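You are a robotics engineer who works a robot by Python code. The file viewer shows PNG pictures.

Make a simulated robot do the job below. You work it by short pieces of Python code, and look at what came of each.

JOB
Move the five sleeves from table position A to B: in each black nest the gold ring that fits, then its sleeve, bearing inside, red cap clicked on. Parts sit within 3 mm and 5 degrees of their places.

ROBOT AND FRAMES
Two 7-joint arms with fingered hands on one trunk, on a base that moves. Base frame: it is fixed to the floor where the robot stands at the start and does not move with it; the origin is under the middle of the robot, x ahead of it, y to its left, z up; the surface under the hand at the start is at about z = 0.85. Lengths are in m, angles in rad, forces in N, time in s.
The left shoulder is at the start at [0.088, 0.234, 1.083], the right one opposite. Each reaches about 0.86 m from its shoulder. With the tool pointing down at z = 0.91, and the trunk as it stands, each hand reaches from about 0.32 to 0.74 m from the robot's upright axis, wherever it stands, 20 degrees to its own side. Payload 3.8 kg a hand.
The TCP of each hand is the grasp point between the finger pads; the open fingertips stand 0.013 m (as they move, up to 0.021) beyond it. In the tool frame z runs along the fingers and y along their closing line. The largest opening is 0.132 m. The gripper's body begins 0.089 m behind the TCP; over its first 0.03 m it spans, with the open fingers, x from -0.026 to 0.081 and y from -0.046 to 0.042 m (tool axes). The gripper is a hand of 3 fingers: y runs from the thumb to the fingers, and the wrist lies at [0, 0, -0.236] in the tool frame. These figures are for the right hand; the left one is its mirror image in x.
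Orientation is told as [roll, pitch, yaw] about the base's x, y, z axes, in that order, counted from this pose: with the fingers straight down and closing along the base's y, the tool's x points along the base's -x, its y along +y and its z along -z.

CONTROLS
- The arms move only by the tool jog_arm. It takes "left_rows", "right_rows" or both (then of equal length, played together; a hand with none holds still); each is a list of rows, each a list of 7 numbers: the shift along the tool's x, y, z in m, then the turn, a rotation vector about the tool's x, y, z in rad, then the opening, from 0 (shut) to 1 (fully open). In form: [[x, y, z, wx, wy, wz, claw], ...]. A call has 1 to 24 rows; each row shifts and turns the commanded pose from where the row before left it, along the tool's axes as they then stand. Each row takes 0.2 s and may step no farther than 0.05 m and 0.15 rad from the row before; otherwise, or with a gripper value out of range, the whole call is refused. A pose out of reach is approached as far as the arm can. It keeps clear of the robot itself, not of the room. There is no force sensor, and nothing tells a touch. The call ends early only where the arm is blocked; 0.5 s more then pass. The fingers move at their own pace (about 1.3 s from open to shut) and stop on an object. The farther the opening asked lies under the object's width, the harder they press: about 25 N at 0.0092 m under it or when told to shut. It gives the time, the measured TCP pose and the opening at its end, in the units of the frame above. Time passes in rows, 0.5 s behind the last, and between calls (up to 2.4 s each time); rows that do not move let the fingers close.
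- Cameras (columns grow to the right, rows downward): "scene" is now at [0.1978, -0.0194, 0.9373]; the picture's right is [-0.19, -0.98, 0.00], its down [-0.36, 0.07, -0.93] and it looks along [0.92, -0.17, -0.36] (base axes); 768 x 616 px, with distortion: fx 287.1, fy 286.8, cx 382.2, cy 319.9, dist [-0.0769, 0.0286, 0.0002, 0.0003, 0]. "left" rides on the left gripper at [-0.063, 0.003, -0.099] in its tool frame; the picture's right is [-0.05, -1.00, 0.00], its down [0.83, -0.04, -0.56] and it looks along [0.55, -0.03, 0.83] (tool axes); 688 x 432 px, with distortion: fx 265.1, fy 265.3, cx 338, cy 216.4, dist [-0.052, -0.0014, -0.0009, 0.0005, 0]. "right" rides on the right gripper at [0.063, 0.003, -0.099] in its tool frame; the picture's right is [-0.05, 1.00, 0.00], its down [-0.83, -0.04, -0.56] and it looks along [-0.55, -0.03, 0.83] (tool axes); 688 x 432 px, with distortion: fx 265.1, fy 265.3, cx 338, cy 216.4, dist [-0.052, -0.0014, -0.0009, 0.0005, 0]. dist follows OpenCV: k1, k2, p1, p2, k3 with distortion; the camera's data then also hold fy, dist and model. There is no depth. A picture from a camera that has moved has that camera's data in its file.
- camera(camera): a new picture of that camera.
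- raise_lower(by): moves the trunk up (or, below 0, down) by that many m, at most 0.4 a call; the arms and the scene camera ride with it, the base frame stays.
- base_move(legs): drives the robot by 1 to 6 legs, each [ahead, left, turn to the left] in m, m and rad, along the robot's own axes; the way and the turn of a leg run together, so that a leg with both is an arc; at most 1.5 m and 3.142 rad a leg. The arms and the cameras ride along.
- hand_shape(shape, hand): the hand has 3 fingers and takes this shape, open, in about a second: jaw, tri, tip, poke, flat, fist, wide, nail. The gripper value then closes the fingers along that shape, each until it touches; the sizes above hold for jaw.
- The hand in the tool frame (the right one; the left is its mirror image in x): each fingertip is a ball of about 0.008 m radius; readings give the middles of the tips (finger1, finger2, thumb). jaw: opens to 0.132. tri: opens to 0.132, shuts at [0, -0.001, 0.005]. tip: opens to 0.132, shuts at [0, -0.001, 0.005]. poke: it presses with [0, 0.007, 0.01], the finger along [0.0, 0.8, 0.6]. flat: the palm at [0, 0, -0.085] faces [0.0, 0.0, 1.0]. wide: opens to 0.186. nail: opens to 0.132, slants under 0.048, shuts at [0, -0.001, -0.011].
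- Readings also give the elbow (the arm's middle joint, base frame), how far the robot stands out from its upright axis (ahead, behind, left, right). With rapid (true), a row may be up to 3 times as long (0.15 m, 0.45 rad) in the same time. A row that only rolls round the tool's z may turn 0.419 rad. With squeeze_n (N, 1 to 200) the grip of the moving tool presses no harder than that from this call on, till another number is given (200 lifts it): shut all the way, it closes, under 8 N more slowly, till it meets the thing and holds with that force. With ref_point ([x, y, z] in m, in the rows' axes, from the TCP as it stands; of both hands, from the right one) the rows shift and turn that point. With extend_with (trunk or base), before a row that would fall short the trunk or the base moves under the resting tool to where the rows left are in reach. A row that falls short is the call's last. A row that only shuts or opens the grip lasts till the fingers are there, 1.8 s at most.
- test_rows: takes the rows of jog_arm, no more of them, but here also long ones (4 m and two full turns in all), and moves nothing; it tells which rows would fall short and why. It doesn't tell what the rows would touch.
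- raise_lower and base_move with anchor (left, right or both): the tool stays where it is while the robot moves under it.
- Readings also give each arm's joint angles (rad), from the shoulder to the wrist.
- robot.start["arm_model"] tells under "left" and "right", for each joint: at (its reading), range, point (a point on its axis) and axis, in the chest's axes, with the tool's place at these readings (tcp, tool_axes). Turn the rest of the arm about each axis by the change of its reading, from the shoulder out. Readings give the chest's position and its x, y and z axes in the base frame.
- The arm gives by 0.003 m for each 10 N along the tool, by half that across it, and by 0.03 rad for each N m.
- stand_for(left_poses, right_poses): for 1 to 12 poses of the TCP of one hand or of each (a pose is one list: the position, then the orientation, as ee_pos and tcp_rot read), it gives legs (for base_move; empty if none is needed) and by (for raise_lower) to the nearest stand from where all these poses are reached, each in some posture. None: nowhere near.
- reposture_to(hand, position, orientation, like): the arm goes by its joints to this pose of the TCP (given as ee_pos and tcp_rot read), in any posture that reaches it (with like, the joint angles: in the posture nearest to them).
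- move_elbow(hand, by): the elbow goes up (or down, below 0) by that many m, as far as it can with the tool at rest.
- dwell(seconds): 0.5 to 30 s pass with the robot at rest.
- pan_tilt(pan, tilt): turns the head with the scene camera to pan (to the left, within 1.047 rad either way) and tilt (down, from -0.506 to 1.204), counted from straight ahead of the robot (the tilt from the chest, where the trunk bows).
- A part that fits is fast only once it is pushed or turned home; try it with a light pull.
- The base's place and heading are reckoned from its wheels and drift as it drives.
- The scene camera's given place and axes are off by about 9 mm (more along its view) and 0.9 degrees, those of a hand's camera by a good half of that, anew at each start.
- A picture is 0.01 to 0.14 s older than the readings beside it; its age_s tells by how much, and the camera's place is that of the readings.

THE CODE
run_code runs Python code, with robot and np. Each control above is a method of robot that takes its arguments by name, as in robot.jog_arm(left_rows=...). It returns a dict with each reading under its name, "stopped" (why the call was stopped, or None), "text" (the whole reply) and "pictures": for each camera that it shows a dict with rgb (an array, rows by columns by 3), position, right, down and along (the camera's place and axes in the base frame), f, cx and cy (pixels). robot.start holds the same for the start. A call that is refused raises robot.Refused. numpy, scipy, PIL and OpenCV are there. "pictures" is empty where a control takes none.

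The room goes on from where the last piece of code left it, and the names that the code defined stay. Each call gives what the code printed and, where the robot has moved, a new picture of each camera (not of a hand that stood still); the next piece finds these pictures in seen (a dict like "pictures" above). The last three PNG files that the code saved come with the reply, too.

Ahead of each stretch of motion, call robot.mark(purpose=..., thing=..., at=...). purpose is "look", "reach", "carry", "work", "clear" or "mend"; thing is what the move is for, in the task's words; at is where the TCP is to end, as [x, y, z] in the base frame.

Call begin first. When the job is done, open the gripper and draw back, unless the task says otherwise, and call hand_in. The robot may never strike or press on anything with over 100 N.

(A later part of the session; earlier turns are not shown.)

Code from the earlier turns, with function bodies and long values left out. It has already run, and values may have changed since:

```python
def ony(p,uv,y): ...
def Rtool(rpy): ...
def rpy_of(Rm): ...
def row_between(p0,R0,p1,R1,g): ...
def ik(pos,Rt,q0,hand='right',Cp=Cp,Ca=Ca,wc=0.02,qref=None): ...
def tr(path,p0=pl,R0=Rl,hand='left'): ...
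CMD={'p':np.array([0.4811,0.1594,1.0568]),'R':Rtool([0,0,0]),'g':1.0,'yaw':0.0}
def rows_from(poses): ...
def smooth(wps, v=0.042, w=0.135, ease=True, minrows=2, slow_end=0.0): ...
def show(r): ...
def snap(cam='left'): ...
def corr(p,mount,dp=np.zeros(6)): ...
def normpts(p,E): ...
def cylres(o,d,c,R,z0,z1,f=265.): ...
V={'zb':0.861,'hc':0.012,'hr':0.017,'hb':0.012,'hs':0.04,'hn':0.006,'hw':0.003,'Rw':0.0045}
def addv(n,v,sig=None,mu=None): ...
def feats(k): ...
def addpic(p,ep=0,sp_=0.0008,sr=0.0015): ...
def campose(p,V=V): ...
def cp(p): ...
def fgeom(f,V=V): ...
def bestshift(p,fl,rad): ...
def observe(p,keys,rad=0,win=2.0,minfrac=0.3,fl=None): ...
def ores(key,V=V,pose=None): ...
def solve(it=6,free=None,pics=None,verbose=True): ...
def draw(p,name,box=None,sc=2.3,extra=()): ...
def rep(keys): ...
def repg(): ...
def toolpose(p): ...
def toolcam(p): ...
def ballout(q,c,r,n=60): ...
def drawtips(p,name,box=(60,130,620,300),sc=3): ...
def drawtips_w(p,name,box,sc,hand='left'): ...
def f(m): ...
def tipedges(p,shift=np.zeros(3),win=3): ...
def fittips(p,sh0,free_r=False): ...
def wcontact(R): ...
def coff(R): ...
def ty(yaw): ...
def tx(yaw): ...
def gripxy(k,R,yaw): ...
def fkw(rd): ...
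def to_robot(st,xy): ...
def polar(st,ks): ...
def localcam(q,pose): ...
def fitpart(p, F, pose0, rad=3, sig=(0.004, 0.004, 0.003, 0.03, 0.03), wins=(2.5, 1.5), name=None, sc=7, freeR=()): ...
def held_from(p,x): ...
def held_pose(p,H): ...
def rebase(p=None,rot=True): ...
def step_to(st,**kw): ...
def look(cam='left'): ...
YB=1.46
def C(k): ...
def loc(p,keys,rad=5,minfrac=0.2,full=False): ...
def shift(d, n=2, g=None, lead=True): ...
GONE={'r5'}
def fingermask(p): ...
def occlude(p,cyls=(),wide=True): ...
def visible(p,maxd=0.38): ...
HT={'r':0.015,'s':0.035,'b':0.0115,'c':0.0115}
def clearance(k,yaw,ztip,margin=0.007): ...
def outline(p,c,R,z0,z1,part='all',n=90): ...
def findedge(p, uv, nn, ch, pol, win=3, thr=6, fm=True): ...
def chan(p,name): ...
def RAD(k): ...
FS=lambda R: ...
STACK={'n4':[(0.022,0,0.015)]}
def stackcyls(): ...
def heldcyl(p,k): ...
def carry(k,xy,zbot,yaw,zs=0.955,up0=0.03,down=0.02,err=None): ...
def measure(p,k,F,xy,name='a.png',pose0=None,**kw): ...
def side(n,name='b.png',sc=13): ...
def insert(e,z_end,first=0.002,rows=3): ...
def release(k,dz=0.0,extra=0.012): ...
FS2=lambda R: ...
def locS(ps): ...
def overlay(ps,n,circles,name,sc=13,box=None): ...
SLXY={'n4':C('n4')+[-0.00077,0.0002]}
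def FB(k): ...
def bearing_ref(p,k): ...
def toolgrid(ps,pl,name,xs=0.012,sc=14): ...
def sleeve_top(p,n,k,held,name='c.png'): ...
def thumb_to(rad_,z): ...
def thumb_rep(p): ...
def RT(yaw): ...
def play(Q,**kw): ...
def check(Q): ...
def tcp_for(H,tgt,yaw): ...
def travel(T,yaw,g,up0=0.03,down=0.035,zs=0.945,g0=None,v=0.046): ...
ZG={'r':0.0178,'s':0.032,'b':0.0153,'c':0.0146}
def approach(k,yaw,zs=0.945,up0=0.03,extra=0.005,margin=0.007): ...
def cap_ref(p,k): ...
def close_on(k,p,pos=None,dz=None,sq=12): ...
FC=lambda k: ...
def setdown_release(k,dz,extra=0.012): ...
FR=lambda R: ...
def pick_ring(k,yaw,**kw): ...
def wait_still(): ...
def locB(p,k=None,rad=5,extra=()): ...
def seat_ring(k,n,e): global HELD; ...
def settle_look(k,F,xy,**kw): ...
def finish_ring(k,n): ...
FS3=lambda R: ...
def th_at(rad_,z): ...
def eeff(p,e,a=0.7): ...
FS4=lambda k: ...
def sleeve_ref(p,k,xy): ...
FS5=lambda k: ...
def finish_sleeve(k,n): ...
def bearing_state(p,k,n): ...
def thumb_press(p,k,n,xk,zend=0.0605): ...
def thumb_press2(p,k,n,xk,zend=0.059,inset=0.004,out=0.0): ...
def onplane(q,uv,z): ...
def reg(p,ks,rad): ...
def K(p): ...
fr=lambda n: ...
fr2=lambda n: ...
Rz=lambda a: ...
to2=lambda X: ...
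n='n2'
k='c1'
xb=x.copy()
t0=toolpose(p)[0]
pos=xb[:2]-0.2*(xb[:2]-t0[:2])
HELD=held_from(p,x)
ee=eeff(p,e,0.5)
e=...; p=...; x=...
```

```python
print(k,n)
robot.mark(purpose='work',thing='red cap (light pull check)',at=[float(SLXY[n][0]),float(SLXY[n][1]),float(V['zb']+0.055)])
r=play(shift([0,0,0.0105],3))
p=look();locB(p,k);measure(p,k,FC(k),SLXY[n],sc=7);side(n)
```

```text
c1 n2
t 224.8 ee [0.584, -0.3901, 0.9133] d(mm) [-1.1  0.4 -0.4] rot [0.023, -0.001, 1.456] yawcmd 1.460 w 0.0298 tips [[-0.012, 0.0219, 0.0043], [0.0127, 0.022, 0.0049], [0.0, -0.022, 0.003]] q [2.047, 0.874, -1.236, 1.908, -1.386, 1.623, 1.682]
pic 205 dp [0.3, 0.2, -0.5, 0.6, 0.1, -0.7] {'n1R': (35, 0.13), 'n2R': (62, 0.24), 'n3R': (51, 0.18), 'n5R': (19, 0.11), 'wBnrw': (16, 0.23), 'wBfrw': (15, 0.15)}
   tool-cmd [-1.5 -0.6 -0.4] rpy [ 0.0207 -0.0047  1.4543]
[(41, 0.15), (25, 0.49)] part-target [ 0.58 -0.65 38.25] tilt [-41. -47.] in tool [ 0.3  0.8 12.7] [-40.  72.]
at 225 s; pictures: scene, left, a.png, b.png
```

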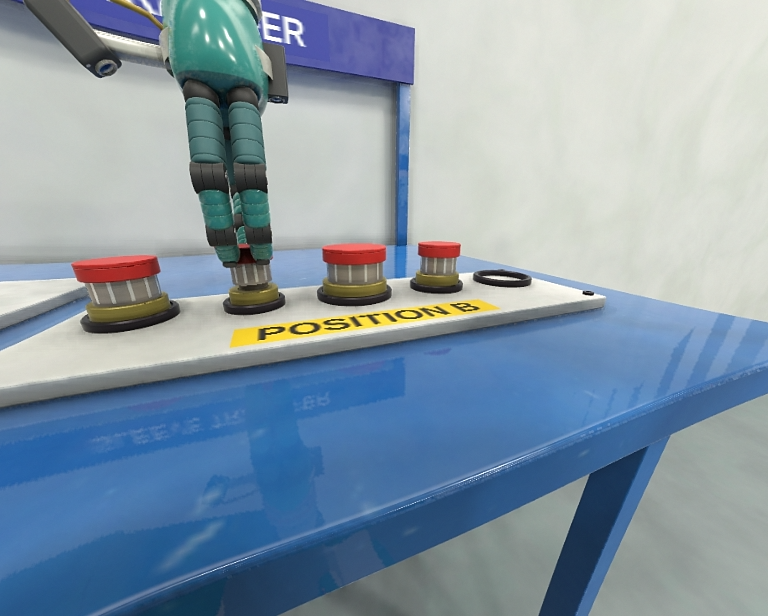

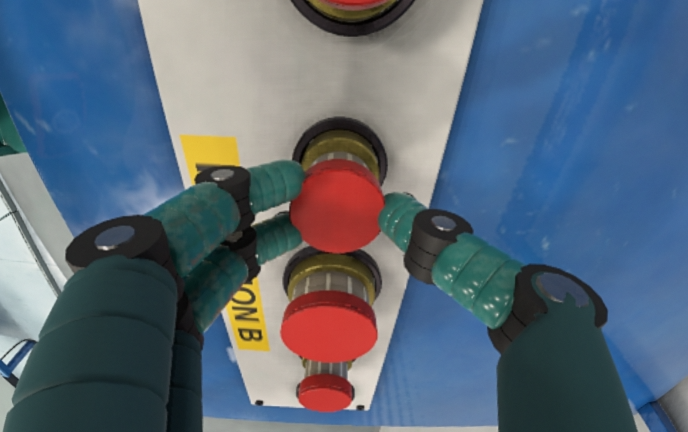

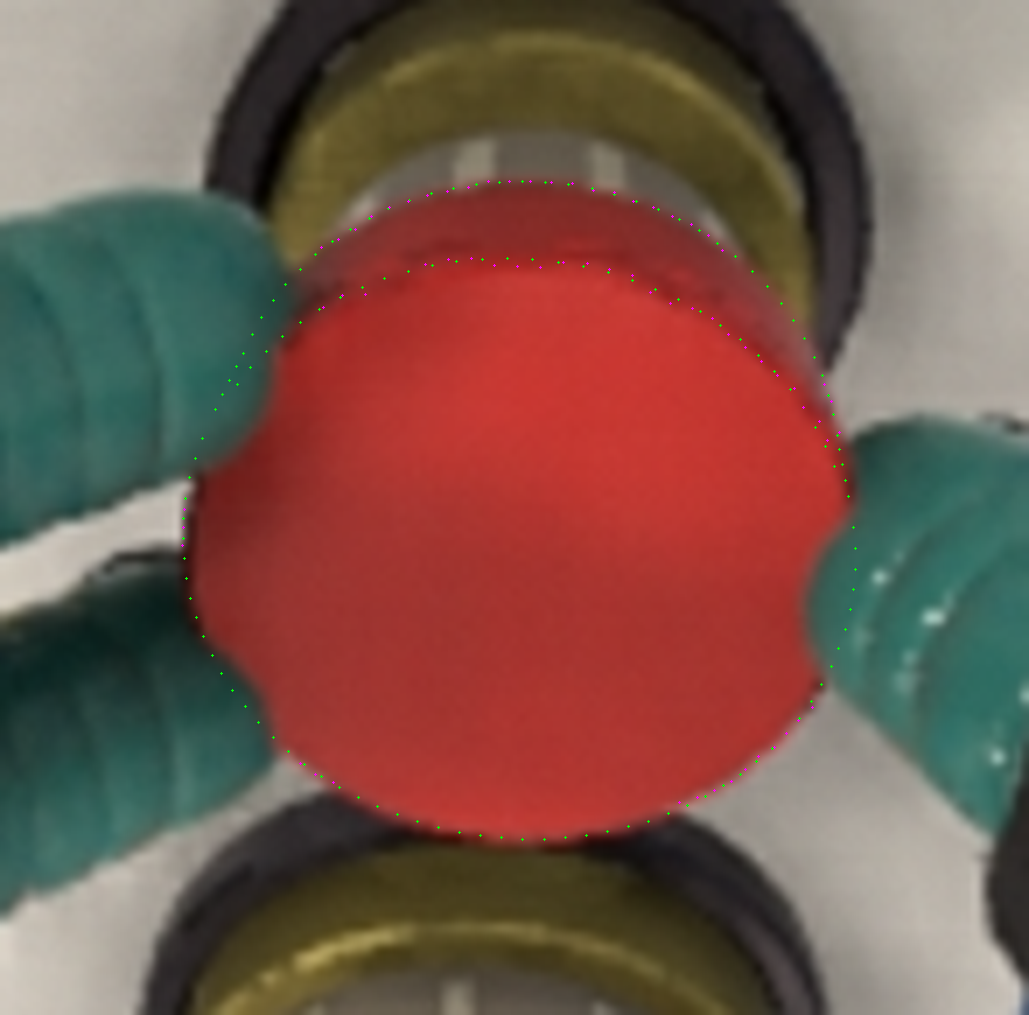

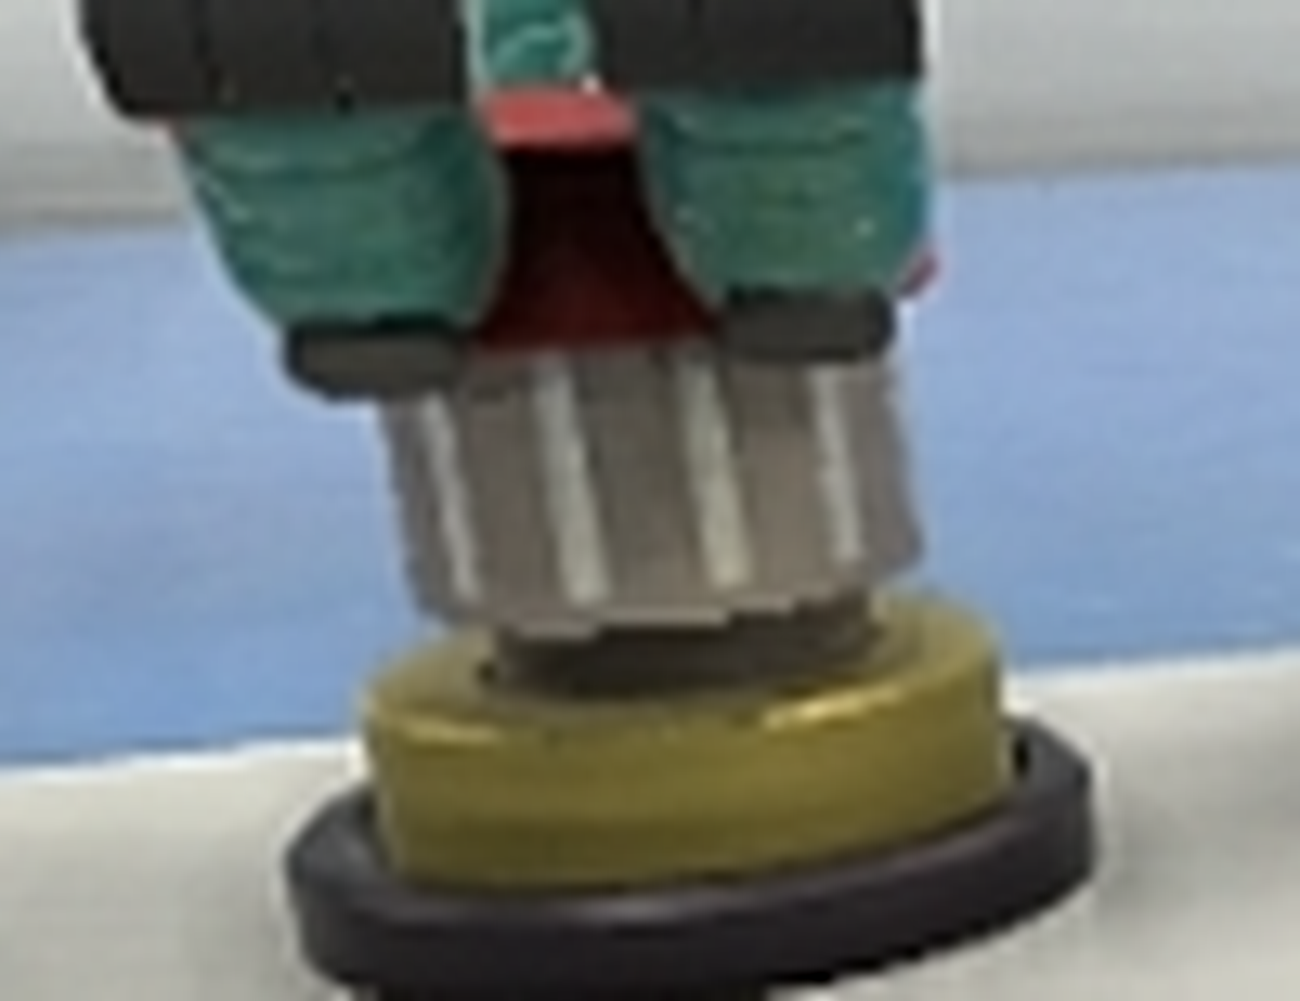

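```python
import inspect
p=setdown_release(k,-0.0050)
STACK[n].append((RAD(k),0.033,0.045))
side(n)
for kk in ['r1','s3','b2','c3']:
    print(kk,C(kk),RAD(kk),[ (y,clearance(kk,y,ZG[kk[0]]-0.0044)) for y in (1.2,1.46,1.7)])
```

```text
t 225.5 ee [0.5838, -0.3909, 0.9084] d(mm) [-1.3 -0.4 -0.3] rot [0.02, -0.003, 1.455] yawcmd 1.460 w 0.0298 tips [[-0.012, 0.0219, 0.0043], [0.0127, 0.022, 0.0049], [0.0, -0.022, 0.003]] q [2.04, 0.871, -1.241, 1.909, -1.396, 1.618, 1.684]
t 226.7 ee [0.5836, -0.3912, 0.9088] d(mm) [-1.5 -0.7  0.1] rot [0.02, -0.001, 1.455] yawcmd 1.460 w 0.0491 tips [[-0.0125, 0.0317, 0.0059], [0.0128, 0.0314, 0.0053], [0.0004, -0.0328, 0.0047]] q [2.04, 0.871, -1.239, 1.909, -1.396, 1.616, 1.684]
r1 [0.6954 0.0371] 0.027000000000000003 [(1.2, (-0.0039, 's3')), (1.46, (-0.0015, 's3')), (1.7, (-0.0037, 's3'))]
s3 [0.6014 0.0495] 0.0228 [(1.2, (0.019, 'r1')), (1.46, (0.017, 'r1')), (1.7, (0.0193, 'r1'))]
b2 [0.8336 0.1819] 0.0175 [(1.2, (0.0021, 'c3')), (1.46, (-0.0002, 'c3')), (1.7, (0.0024, 'c3'))]
c3 [0.7562 0.1706] 0.025800000000000003 [(1.2, (0.0145, 'b2')), (1.46, (0.0046, 'b2')), (1.7, (0.0007, 'b2'))]
at 227 s; pictures: scene, left, b.png
```

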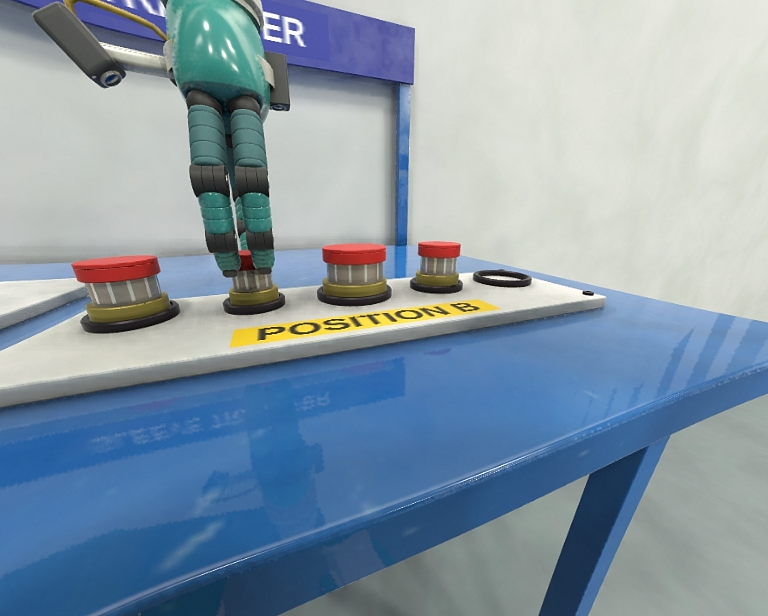

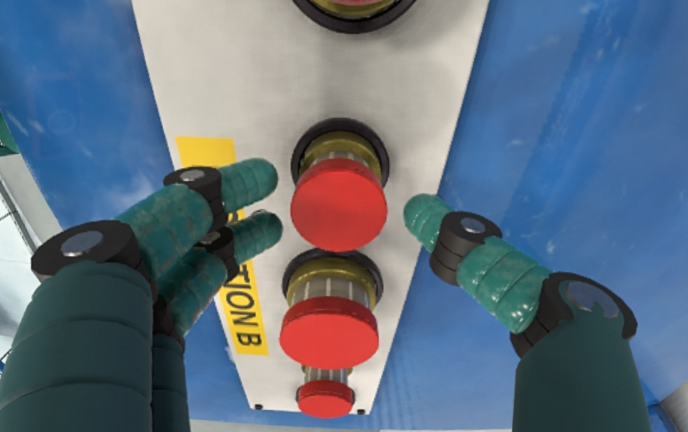

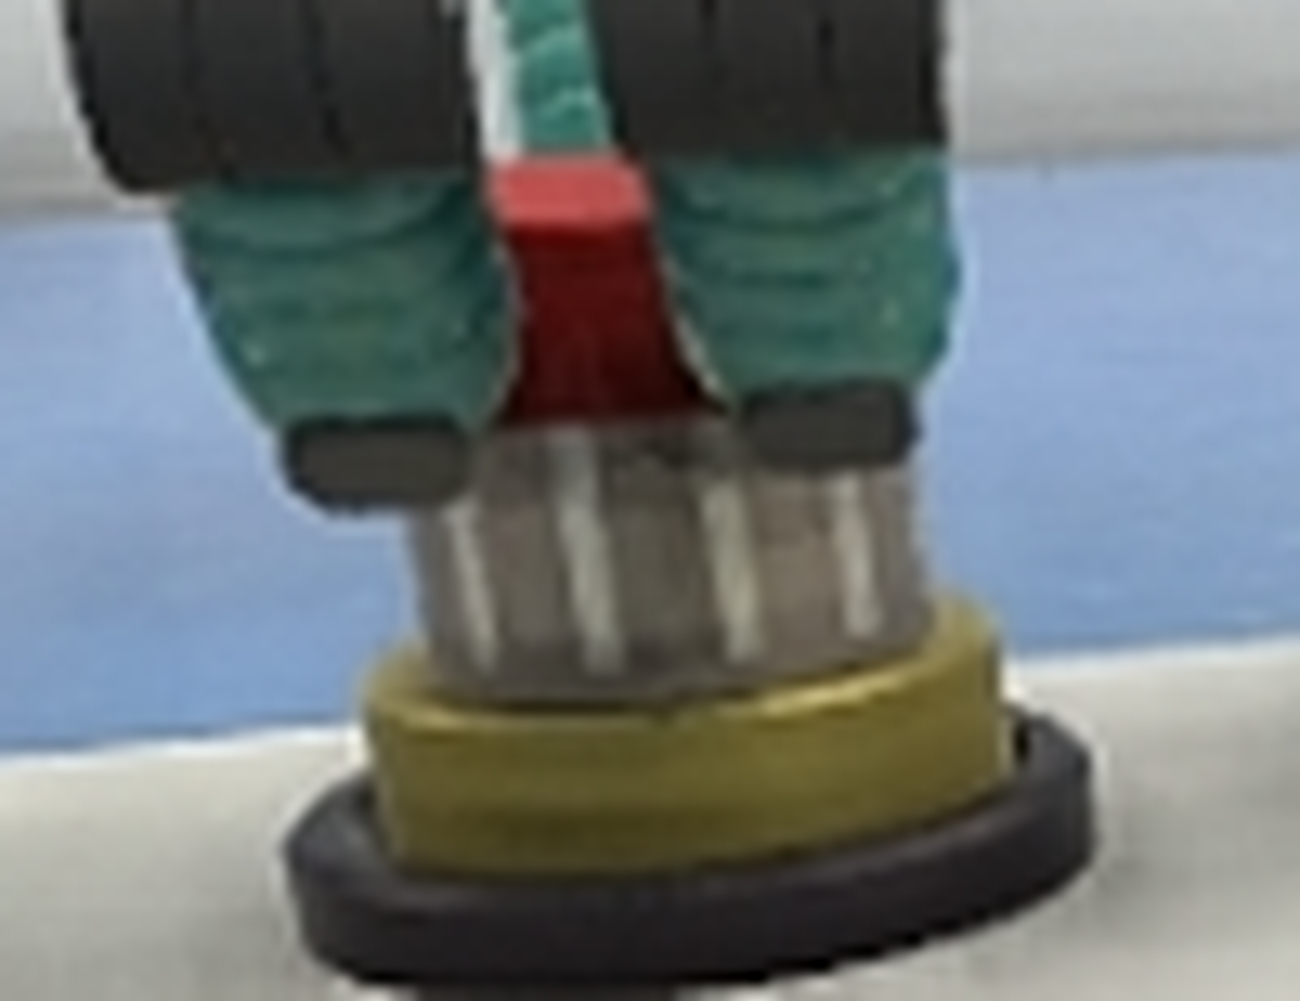

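```python
print(GONE)
for kk in ['r1','b2']:
    print(kk,[ (round(y,2),clearance(kk,y,ZG[kk[0]]-0.0044)) for y in np.arange(0.2,2.3,0.15)])
print(ZG,HT)
```

```text
{'s2', 's4', 's5', 'c4', 'r3', 'r5', 'b3', 'b4', 'b1', 'c5', 'c1', 'c2', 'r4', 'b5', 's1', 'r2'}
r1 [(np.float64(0.2), (0.0467, 's3')), (np.float64(0.35), (0.0385, 's3')), (np.float64(0.5), (0.0291, 's3')), (np.float64(0.65), (0.0198, 's3')), (np.float64(0.8), (0.011, 's3')), (np.float64(0.95), (0.0034, 's3')), (np.float64(1.1), (-0.0021, 's3')), (np.float64(1.25), (-0.0041, 's3')), (np.float64(1.4), (-0.0021, 's3')), (np.float64(1.55), (-0.0035, 's3')), (np.float64(1.7), (-0.0037, 's3')), (np.float64(1.85), (0.0001, 's3')), (np.float64(2.0), (0.0067, 's3')), (np.float64(2.15), (0.0149, 's3'))]
b2 [(np.float64(0.2), (0.0371, 'c3')), (np.float64(0.35), (0.0319, 'c3')), (np.float64(0.5), (0.0268, 'c3')), (np.float64(0.65), (0.0206, 'c3')), (np.float64(0.8), (0.0145, 'c3')), (np.float64(0.95), (0.0089, 'c3')), (np.float64(1.1), (0.0043, 'c3')), (np.float64(1.25), (0.0012, 'c3')), (np.float64(1.4), (-0.0002, 'c3')), (np.float64(1.55), (0.0002, 'c3')), (np.float64(1.7), (0.0024, 'c3')), (np.float64(1.85), (0.0005, 'c3')), (np.float64(2.0), (-0.0002, 'c3')), (np.float64(2.15), (0.0008, 'c3'))]
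{'r': 0.0178, 's': 0.032, 'b': 0.0153, 'c': 0.0146} {'r': 0.016, 's': 0.035, 'b': 0.012, 'c': 0.012}
at 227 s; pictures: none, as the robot has not moved
```

```python
k='r1';n='n5';R=RAD(k)
p=approach(k,0.82,up0=0.03,extra=0.0015,zs=0.95)
```

```text
clearance (0.0099, 's3')
16 rows None
t 230.3 ee [0.6923, 0.0383, 0.8813] d(mm) [-3.2  0.5 -0.1] rot [0.022, -0.005, 0.819] yawcmd 0.820 w 0.0666 tips [[-0.0118, 0.0413, 0.005], [0.012, 0.0402, 0.0052], [-0.0002, -0.0426, 0.0035]] q [1.508, 1.969, -1.164, 1.871, -1.306, 1.393, -0.145]
pic 209 dp [0.4, 0.2, -0.0, -1.4, -0.9, -0.3] {'r1R': (113, 0.2), 'wAfrw': (17, 0.11)}
   tool-cmd [-2.5  0.1 -0.2] rpy [ 0.0201 -0.0065  0.8187]
part in tool [-1.  -2.6 18.8] tool above board 18.8
at 230 s; pictures: scene, left
```

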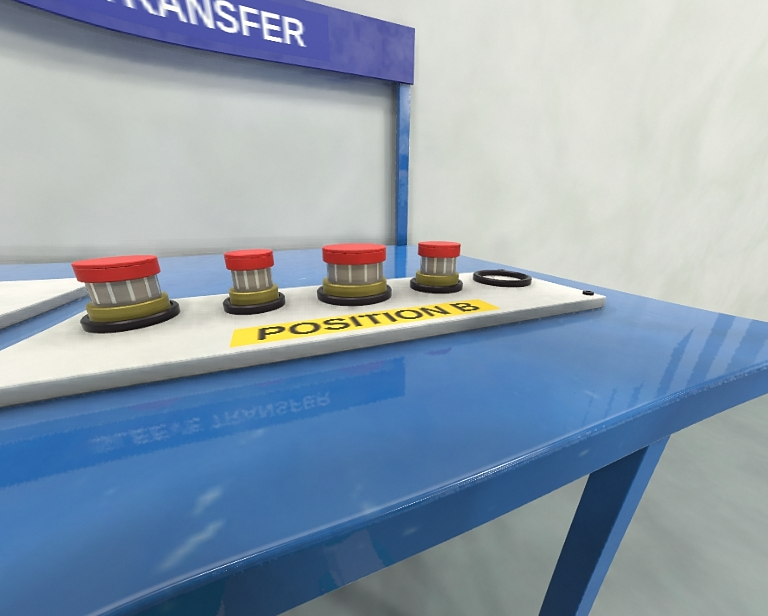

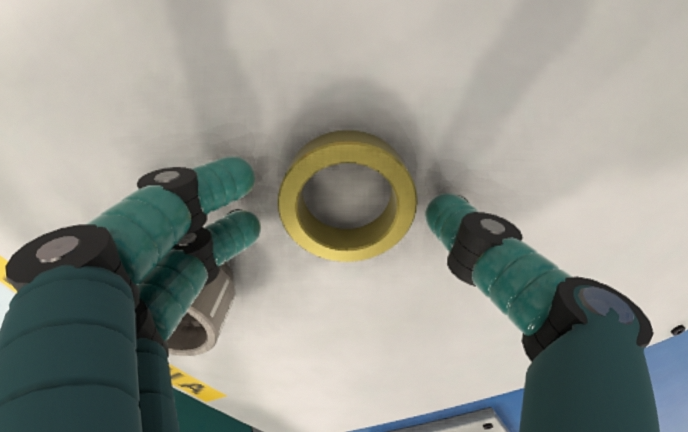

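```python
p=close_on(k,p,dz=-0.001,sq=12)
x,e=measure(p,k,FR(R),C(k),pose0=[*C(k),V['zb'],0,0],sc=5);HELD=held_from(p,x);print(HELD)
```

```text
correction [ 2.8 -1.1 -1. ]
t 231.9 ee [0.6967, 0.0367, 0.8804] d(mm) [-1.6  0.   0. ] rot [0.024, -0.005, 0.82] yawcmd 0.820 w 0.0463 tips [[-0.0117, 0.0316, 0.0056], [0.0121, 0.0323, 0.0051], [-0.0001, -0.0316, 0.0039]] q [1.508, 1.957, -1.162, 1.862, -1.311, 1.395, -0.143]
expected width 0.0479
pic 210 dp [0.4, 0.1, 0.1, 0.0, -0.1, 0.4] {'wAfrw': (17, 0.12)}
   tool-cmd [-2.8  0.5  0.2] rpy [ 0.0212 -0.0068  0.8196]
tool above board 18.2
[(67, 0.22), (90, 0.28)] part-target [-0.74  0.58  0.45] tilt [25. -7.] in tool [ 0.4  0.6 17.7] [17.  9.]
(array([0.0004, 0.0006, 0.0177]), array([ 0.0166,  0.0093, -0.9998]))
at 232 s; pictures: scene, left, a.png
```

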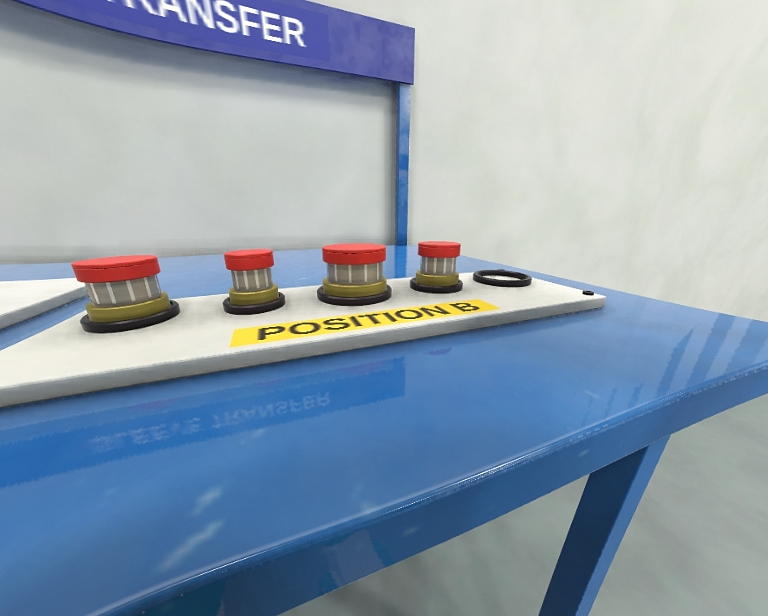

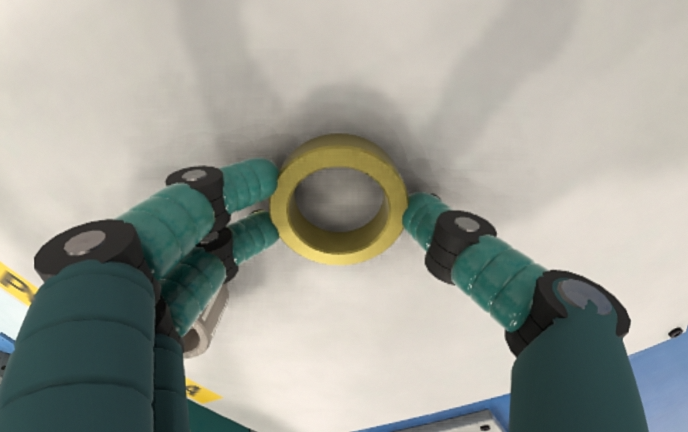

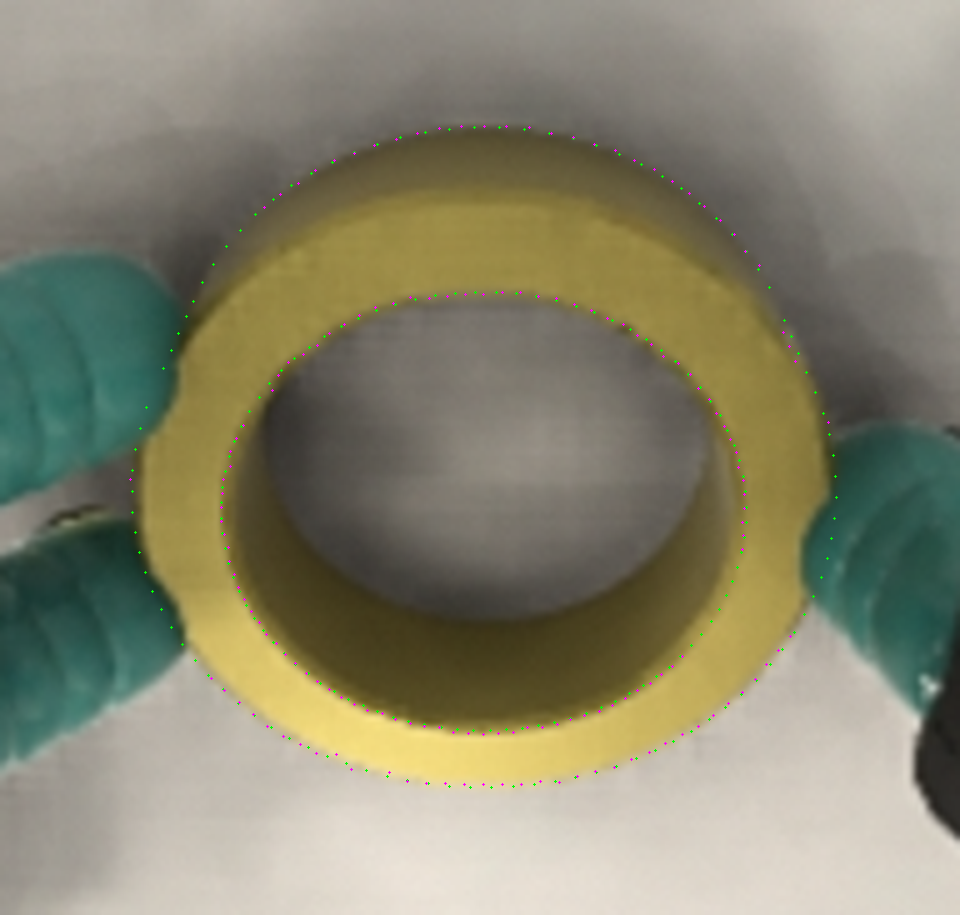

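```python
p=carry(k,C(n),0.0115,YB,zs=0.955,up0=0.035,down=0.04)
x,e=measure(p,k,FR(R),C(n),sc=5);side(n)
```

```text
22 rows None
t 236.7 ee [0.5537, -0.6515, 0.8922] d(mm) [-0.9 -1.   0.3] rot [0.016, 0.0, 1.456] yawcmd 1.460 w 0.0463 tips [[-0.0126, 0.0304, 0.005], [0.0121, 0.0323, 0.0051], [-0.0002, -0.0315, 0.004]] q [2.236, -0.019, -1.262, 0.716, -1.504, 1.632, 1.398]
pic 211 dp [0.2, 0.7, 0.7, 0.3, -0.1, -1.0] {'n4R': (31, 0.17), 'n5R': (50, 0.3)}
   tool-cmd [-2.   0.   0.7] rpy [ 0.0163 -0.0012  1.4546]
[(45, 0.18), (68, 0.31)] part-target [-0.93  1.11 12.17] tilt [29. -4.] in tool [ 0.5  0.2 18.1] [28. 17.]
at 237 s; pictures: scene, left, a.png, b.png
```

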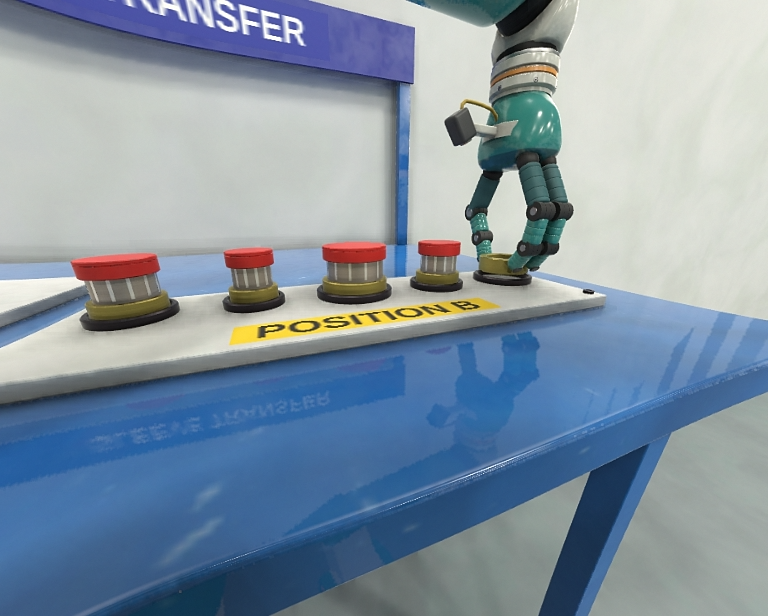

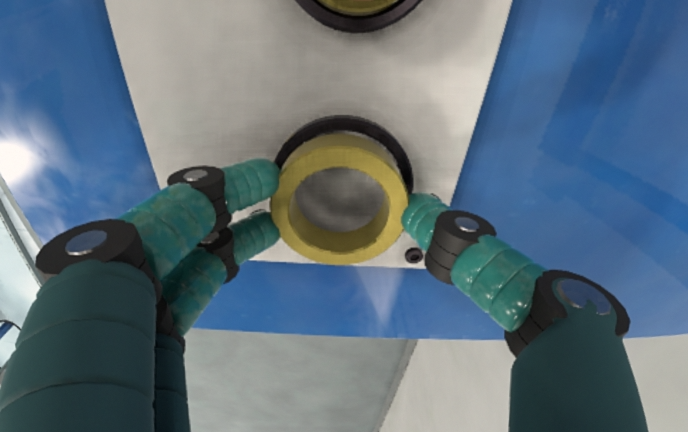

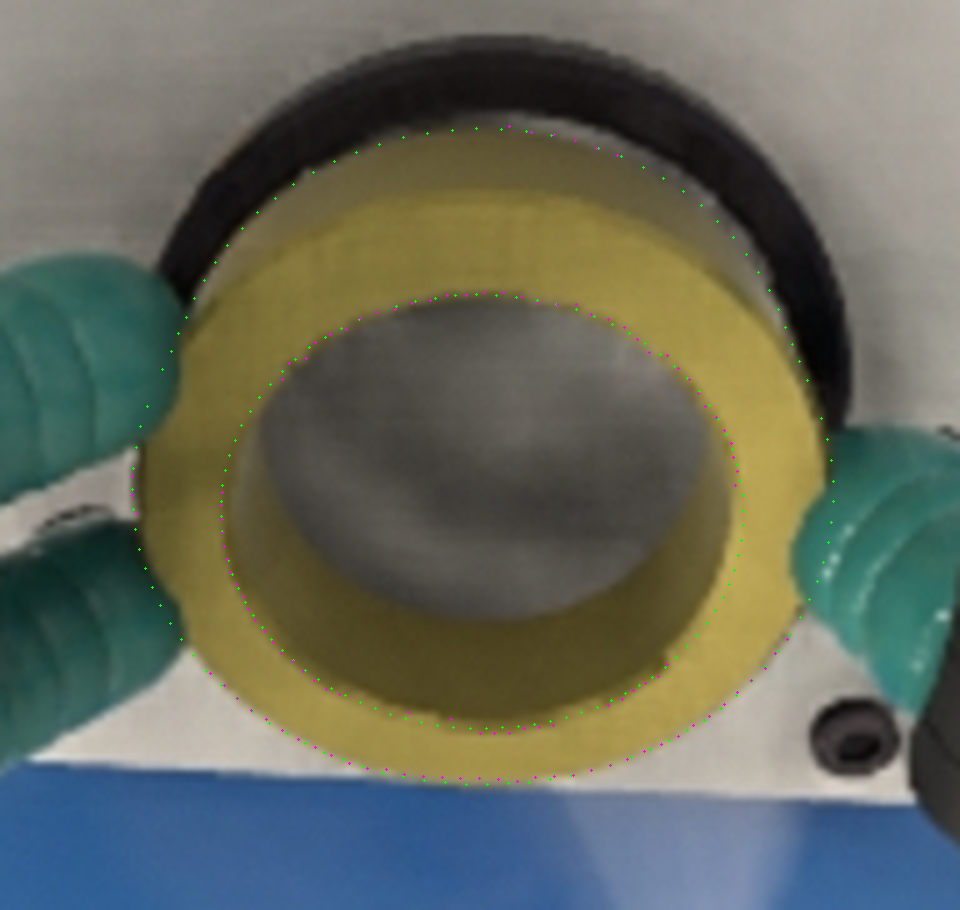

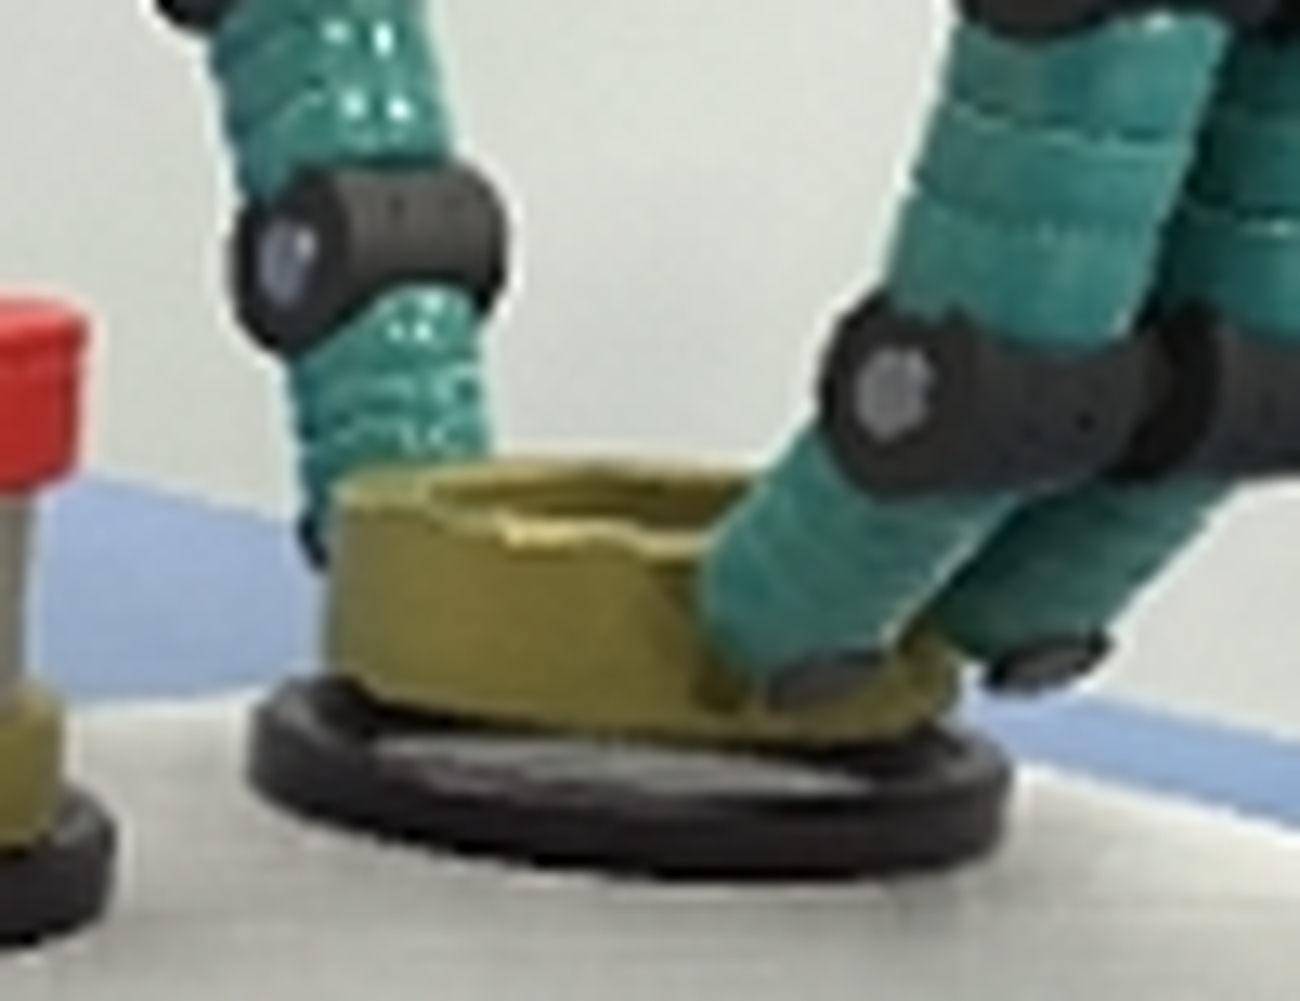

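```python
e2=e.copy();e2[1]+=0.0003
r=insert(e2,0.0026,first=0.0015,rows=2)
p=look();locB(p,k);x,e=measure(p,k,FR(R),C(n),sc=5);side(n)
```

```text
t 237.6 ee [0.5535, -0.6506, 0.8834] d(mm) [-2.   1.3  1.1] rot [0.016, 0.0, 1.458] yawcmd 1.460 w 0.0463 tips [[-0.0126, 0.0304, 0.005], [0.0121, 0.0323, 0.0051], [-0.0002, -0.0315, 0.004]] q [2.222, -0.028, -1.269, 0.705, -1.51, 1.62, 1.391]
pic 213 dp [-0.0, -0.3, 0.3, 1.4, 0.6, -0.2] {'n4R': (27, 0.23), 'n5R': (45, 0.37), 'wBfrw': (33, 0.14)}
   tool-cmd [-2.   0.3  0.7] rpy [ 0.0184 -0.0038  1.4563]
[(47, 0.38), (47, 0.21)] part-target [-0.03  0.72  1.38] tilt [-12. -22.] in tool [-0.3  0.3 19.2] [-13.  41.]
at 238 s; pictures: scene, left, a.png, b.png
```

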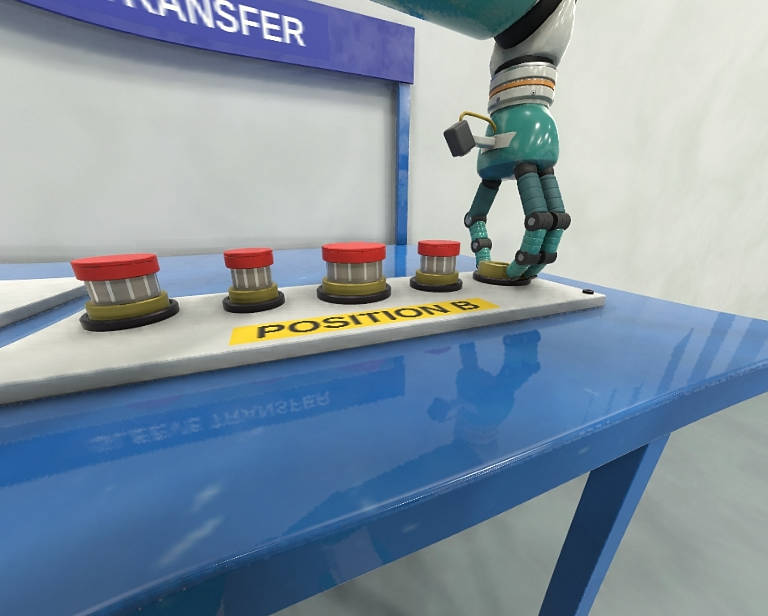

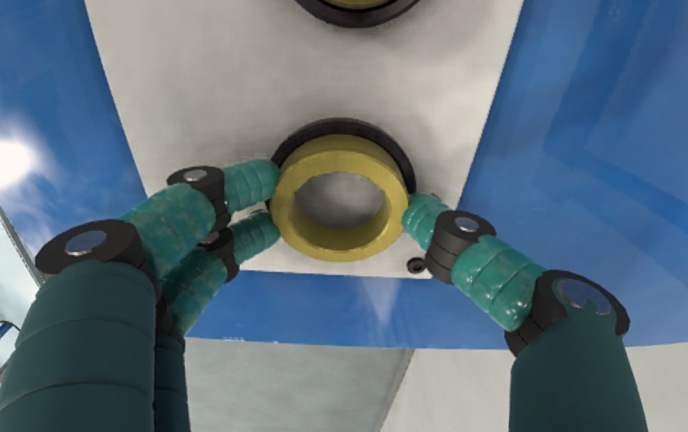

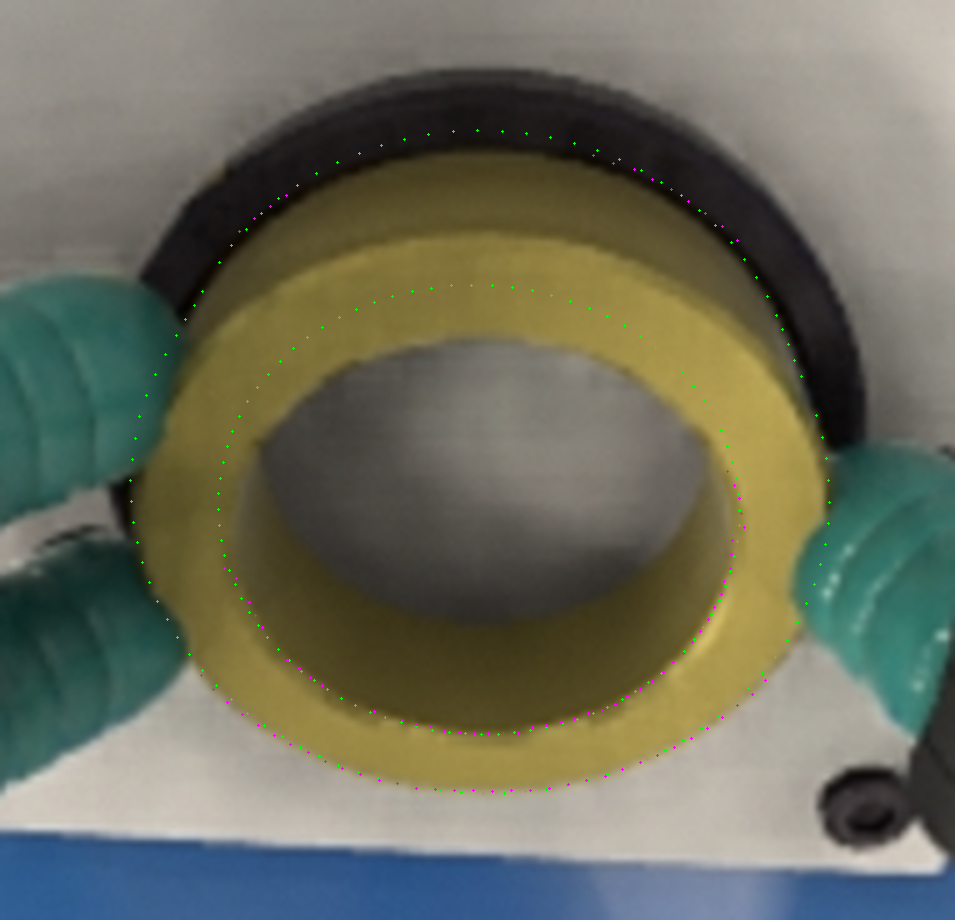

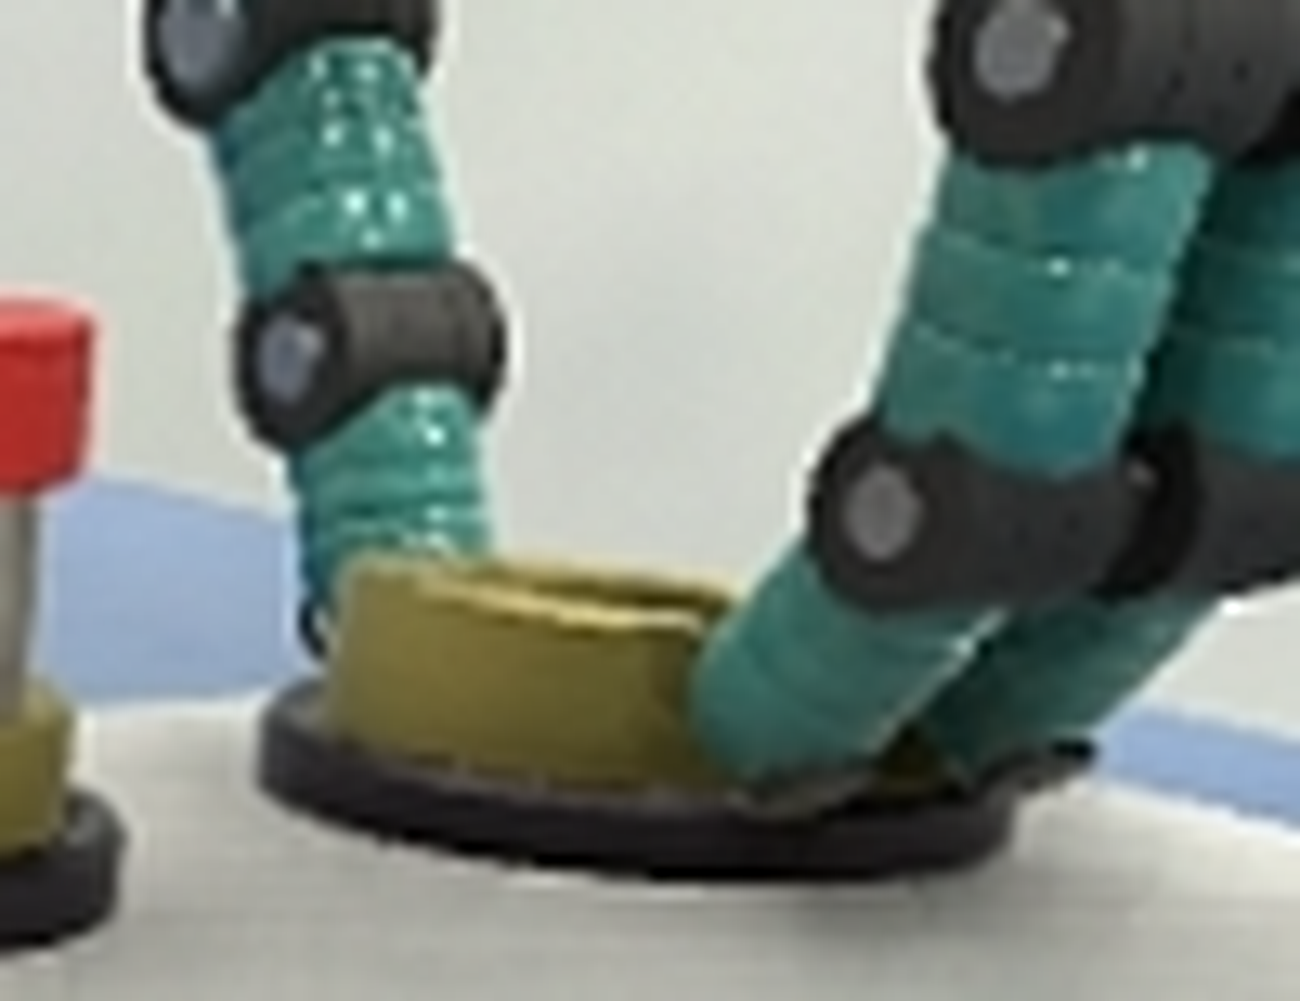

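```python
for tl in (0.1,0.15,0.2):
    x,e=measure(p,k,FR(R),C(n),pose0=[*C(n),V['zb']+0.003,tl,0],sc=5,sig=(.004,.004,.004,.15,.15))
```

```text
[(46, 0.2), (50, 0.62)] part-target [-0.5   0.85  2.4 ] tilt [ 77. -54.] in tool [-0.3  0.8 18.2] [79. 63.]
[(23, 0.44), (78, 0.31)] part-target [-0.72 -0.72  0.37] tilt [108.  41.] in tool [ 1.3  0.8 20.3] [ 98. -34.]
[(40, 0.13), (27, 0.32)] part-target [-0.27 -1.17  1.02] tilt [126. -31.] in tool [ 1.7  0.3 19.6] [124.  34.]
at 238 s; pictures: a.png
```

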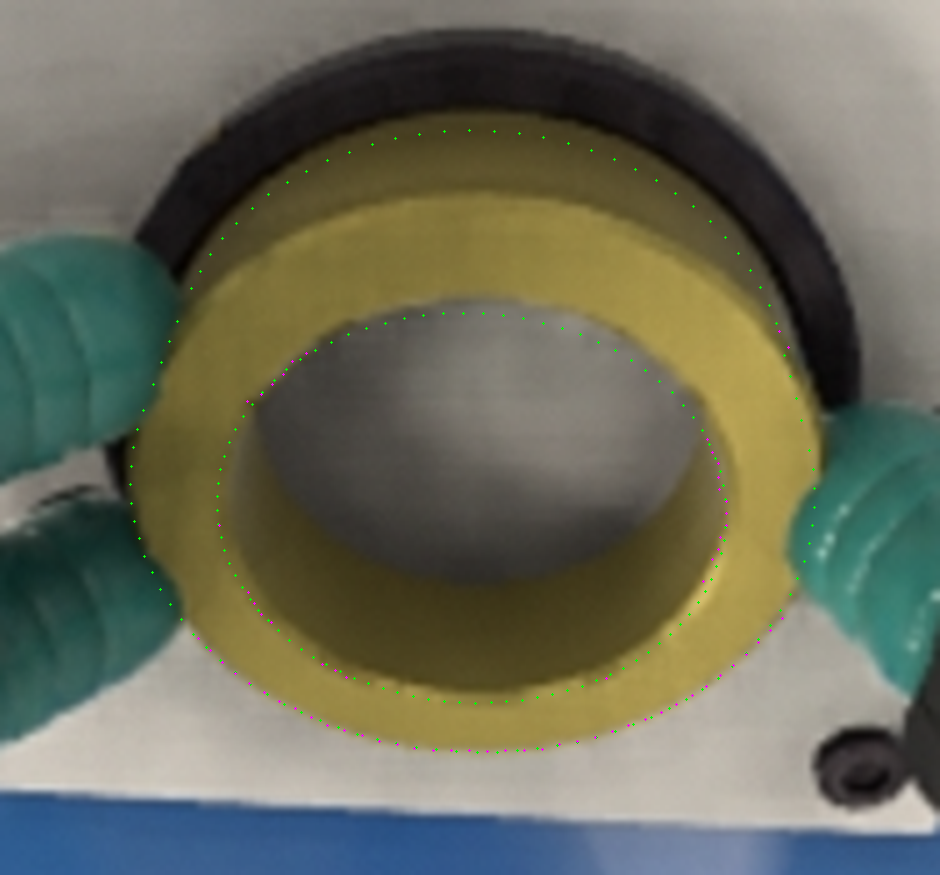

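```python
best=None
for tl in (0.08,0.11,0.14):
  for dy in (0.001,0.002):
    for z in (0.003,0.004):
        x,info=fitpart(p,FR(R),[C(n)[0],C(n)[1]+dy,V['zb']+z,tl,0],rad=0,sig=(.004,.004,.004,.15,.03),wins=(3,2,1.5))
        sc_=sum(a/(0.3+b) for a,b in info)
        print(tl,dy,z,info,((x[:3]-[*C(n),V['zb']])*1e3).round(2),(x[3:5]*1e3).round(0))
        if best is None or sc_>best[0]: best=(sc_,x)
x,e=measure(p,k,FR(R),C(n),pose0=best[1][:5],sc=5,rad=0,sig=(.004,.004,.004,.15,.03))
```

```text
0.08 0.001 0.003 [(48, 0.27), (44, 0.39)] [-0.31  1.98  3.19] [ 43. -59.]
0.08 0.001 0.004 [(59, 0.51), (46, 0.6)] [-0.02  2.35  4.8 ] [153. -20.]
0.08 0.002 0.003 [(49, 0.44), (49, 0.24)] [-0.01  0.57  1.19] [-18. -12.]
0.08 0.002 0.004 [(49, 0.44), (49, 0.23)] [-0.01  0.56  1.18] [-18. -15.]
0.11 0.001 0.003 [(38, 0.12), (51, 0.41)] [ 0.1  -0.4   1.55] [103.   6.]
0.11 0.001 0.004 [(59, 0.48), (51, 0.7)] [-0.    2.37  4.77] [154. -20.]
0.11 0.002 0.003 [(49, 0.44), (48, 0.23)] [-0.01  0.57  1.19] [-17. -17.]
0.11 0.002 0.004 [(57, 0.45), (51, 0.76)] [-0.04  2.24  4.54] [148. -20.]
0.14 0.001 0.003 [(37, 0.1), (50, 0.43)] [ 0.09 -0.27  1.7 ] [105.   5.]
0.14 0.001 0.004 [(37, 0.1), (49, 0.41)] [ 0.09 -0.26  1.71] [106.   5.]
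0.14 0.002 0.003 [(43, 0.34), (62, 0.41)] [0.17 2.55 4.39] [174. -29.]
0.14 0.002 0.004 [(56, 0.43), (60, 0.59)] [0.08 2.48 4.56] [164. -22.]
[(39, 0.26), (62, 0.41)] part-target [ 0.28 -1.64 -0.09] tilt [78.  7.] in tool [ 2.1 -0.3 20.7] [73.  2.]
at 238 s; pictures: a.png
```

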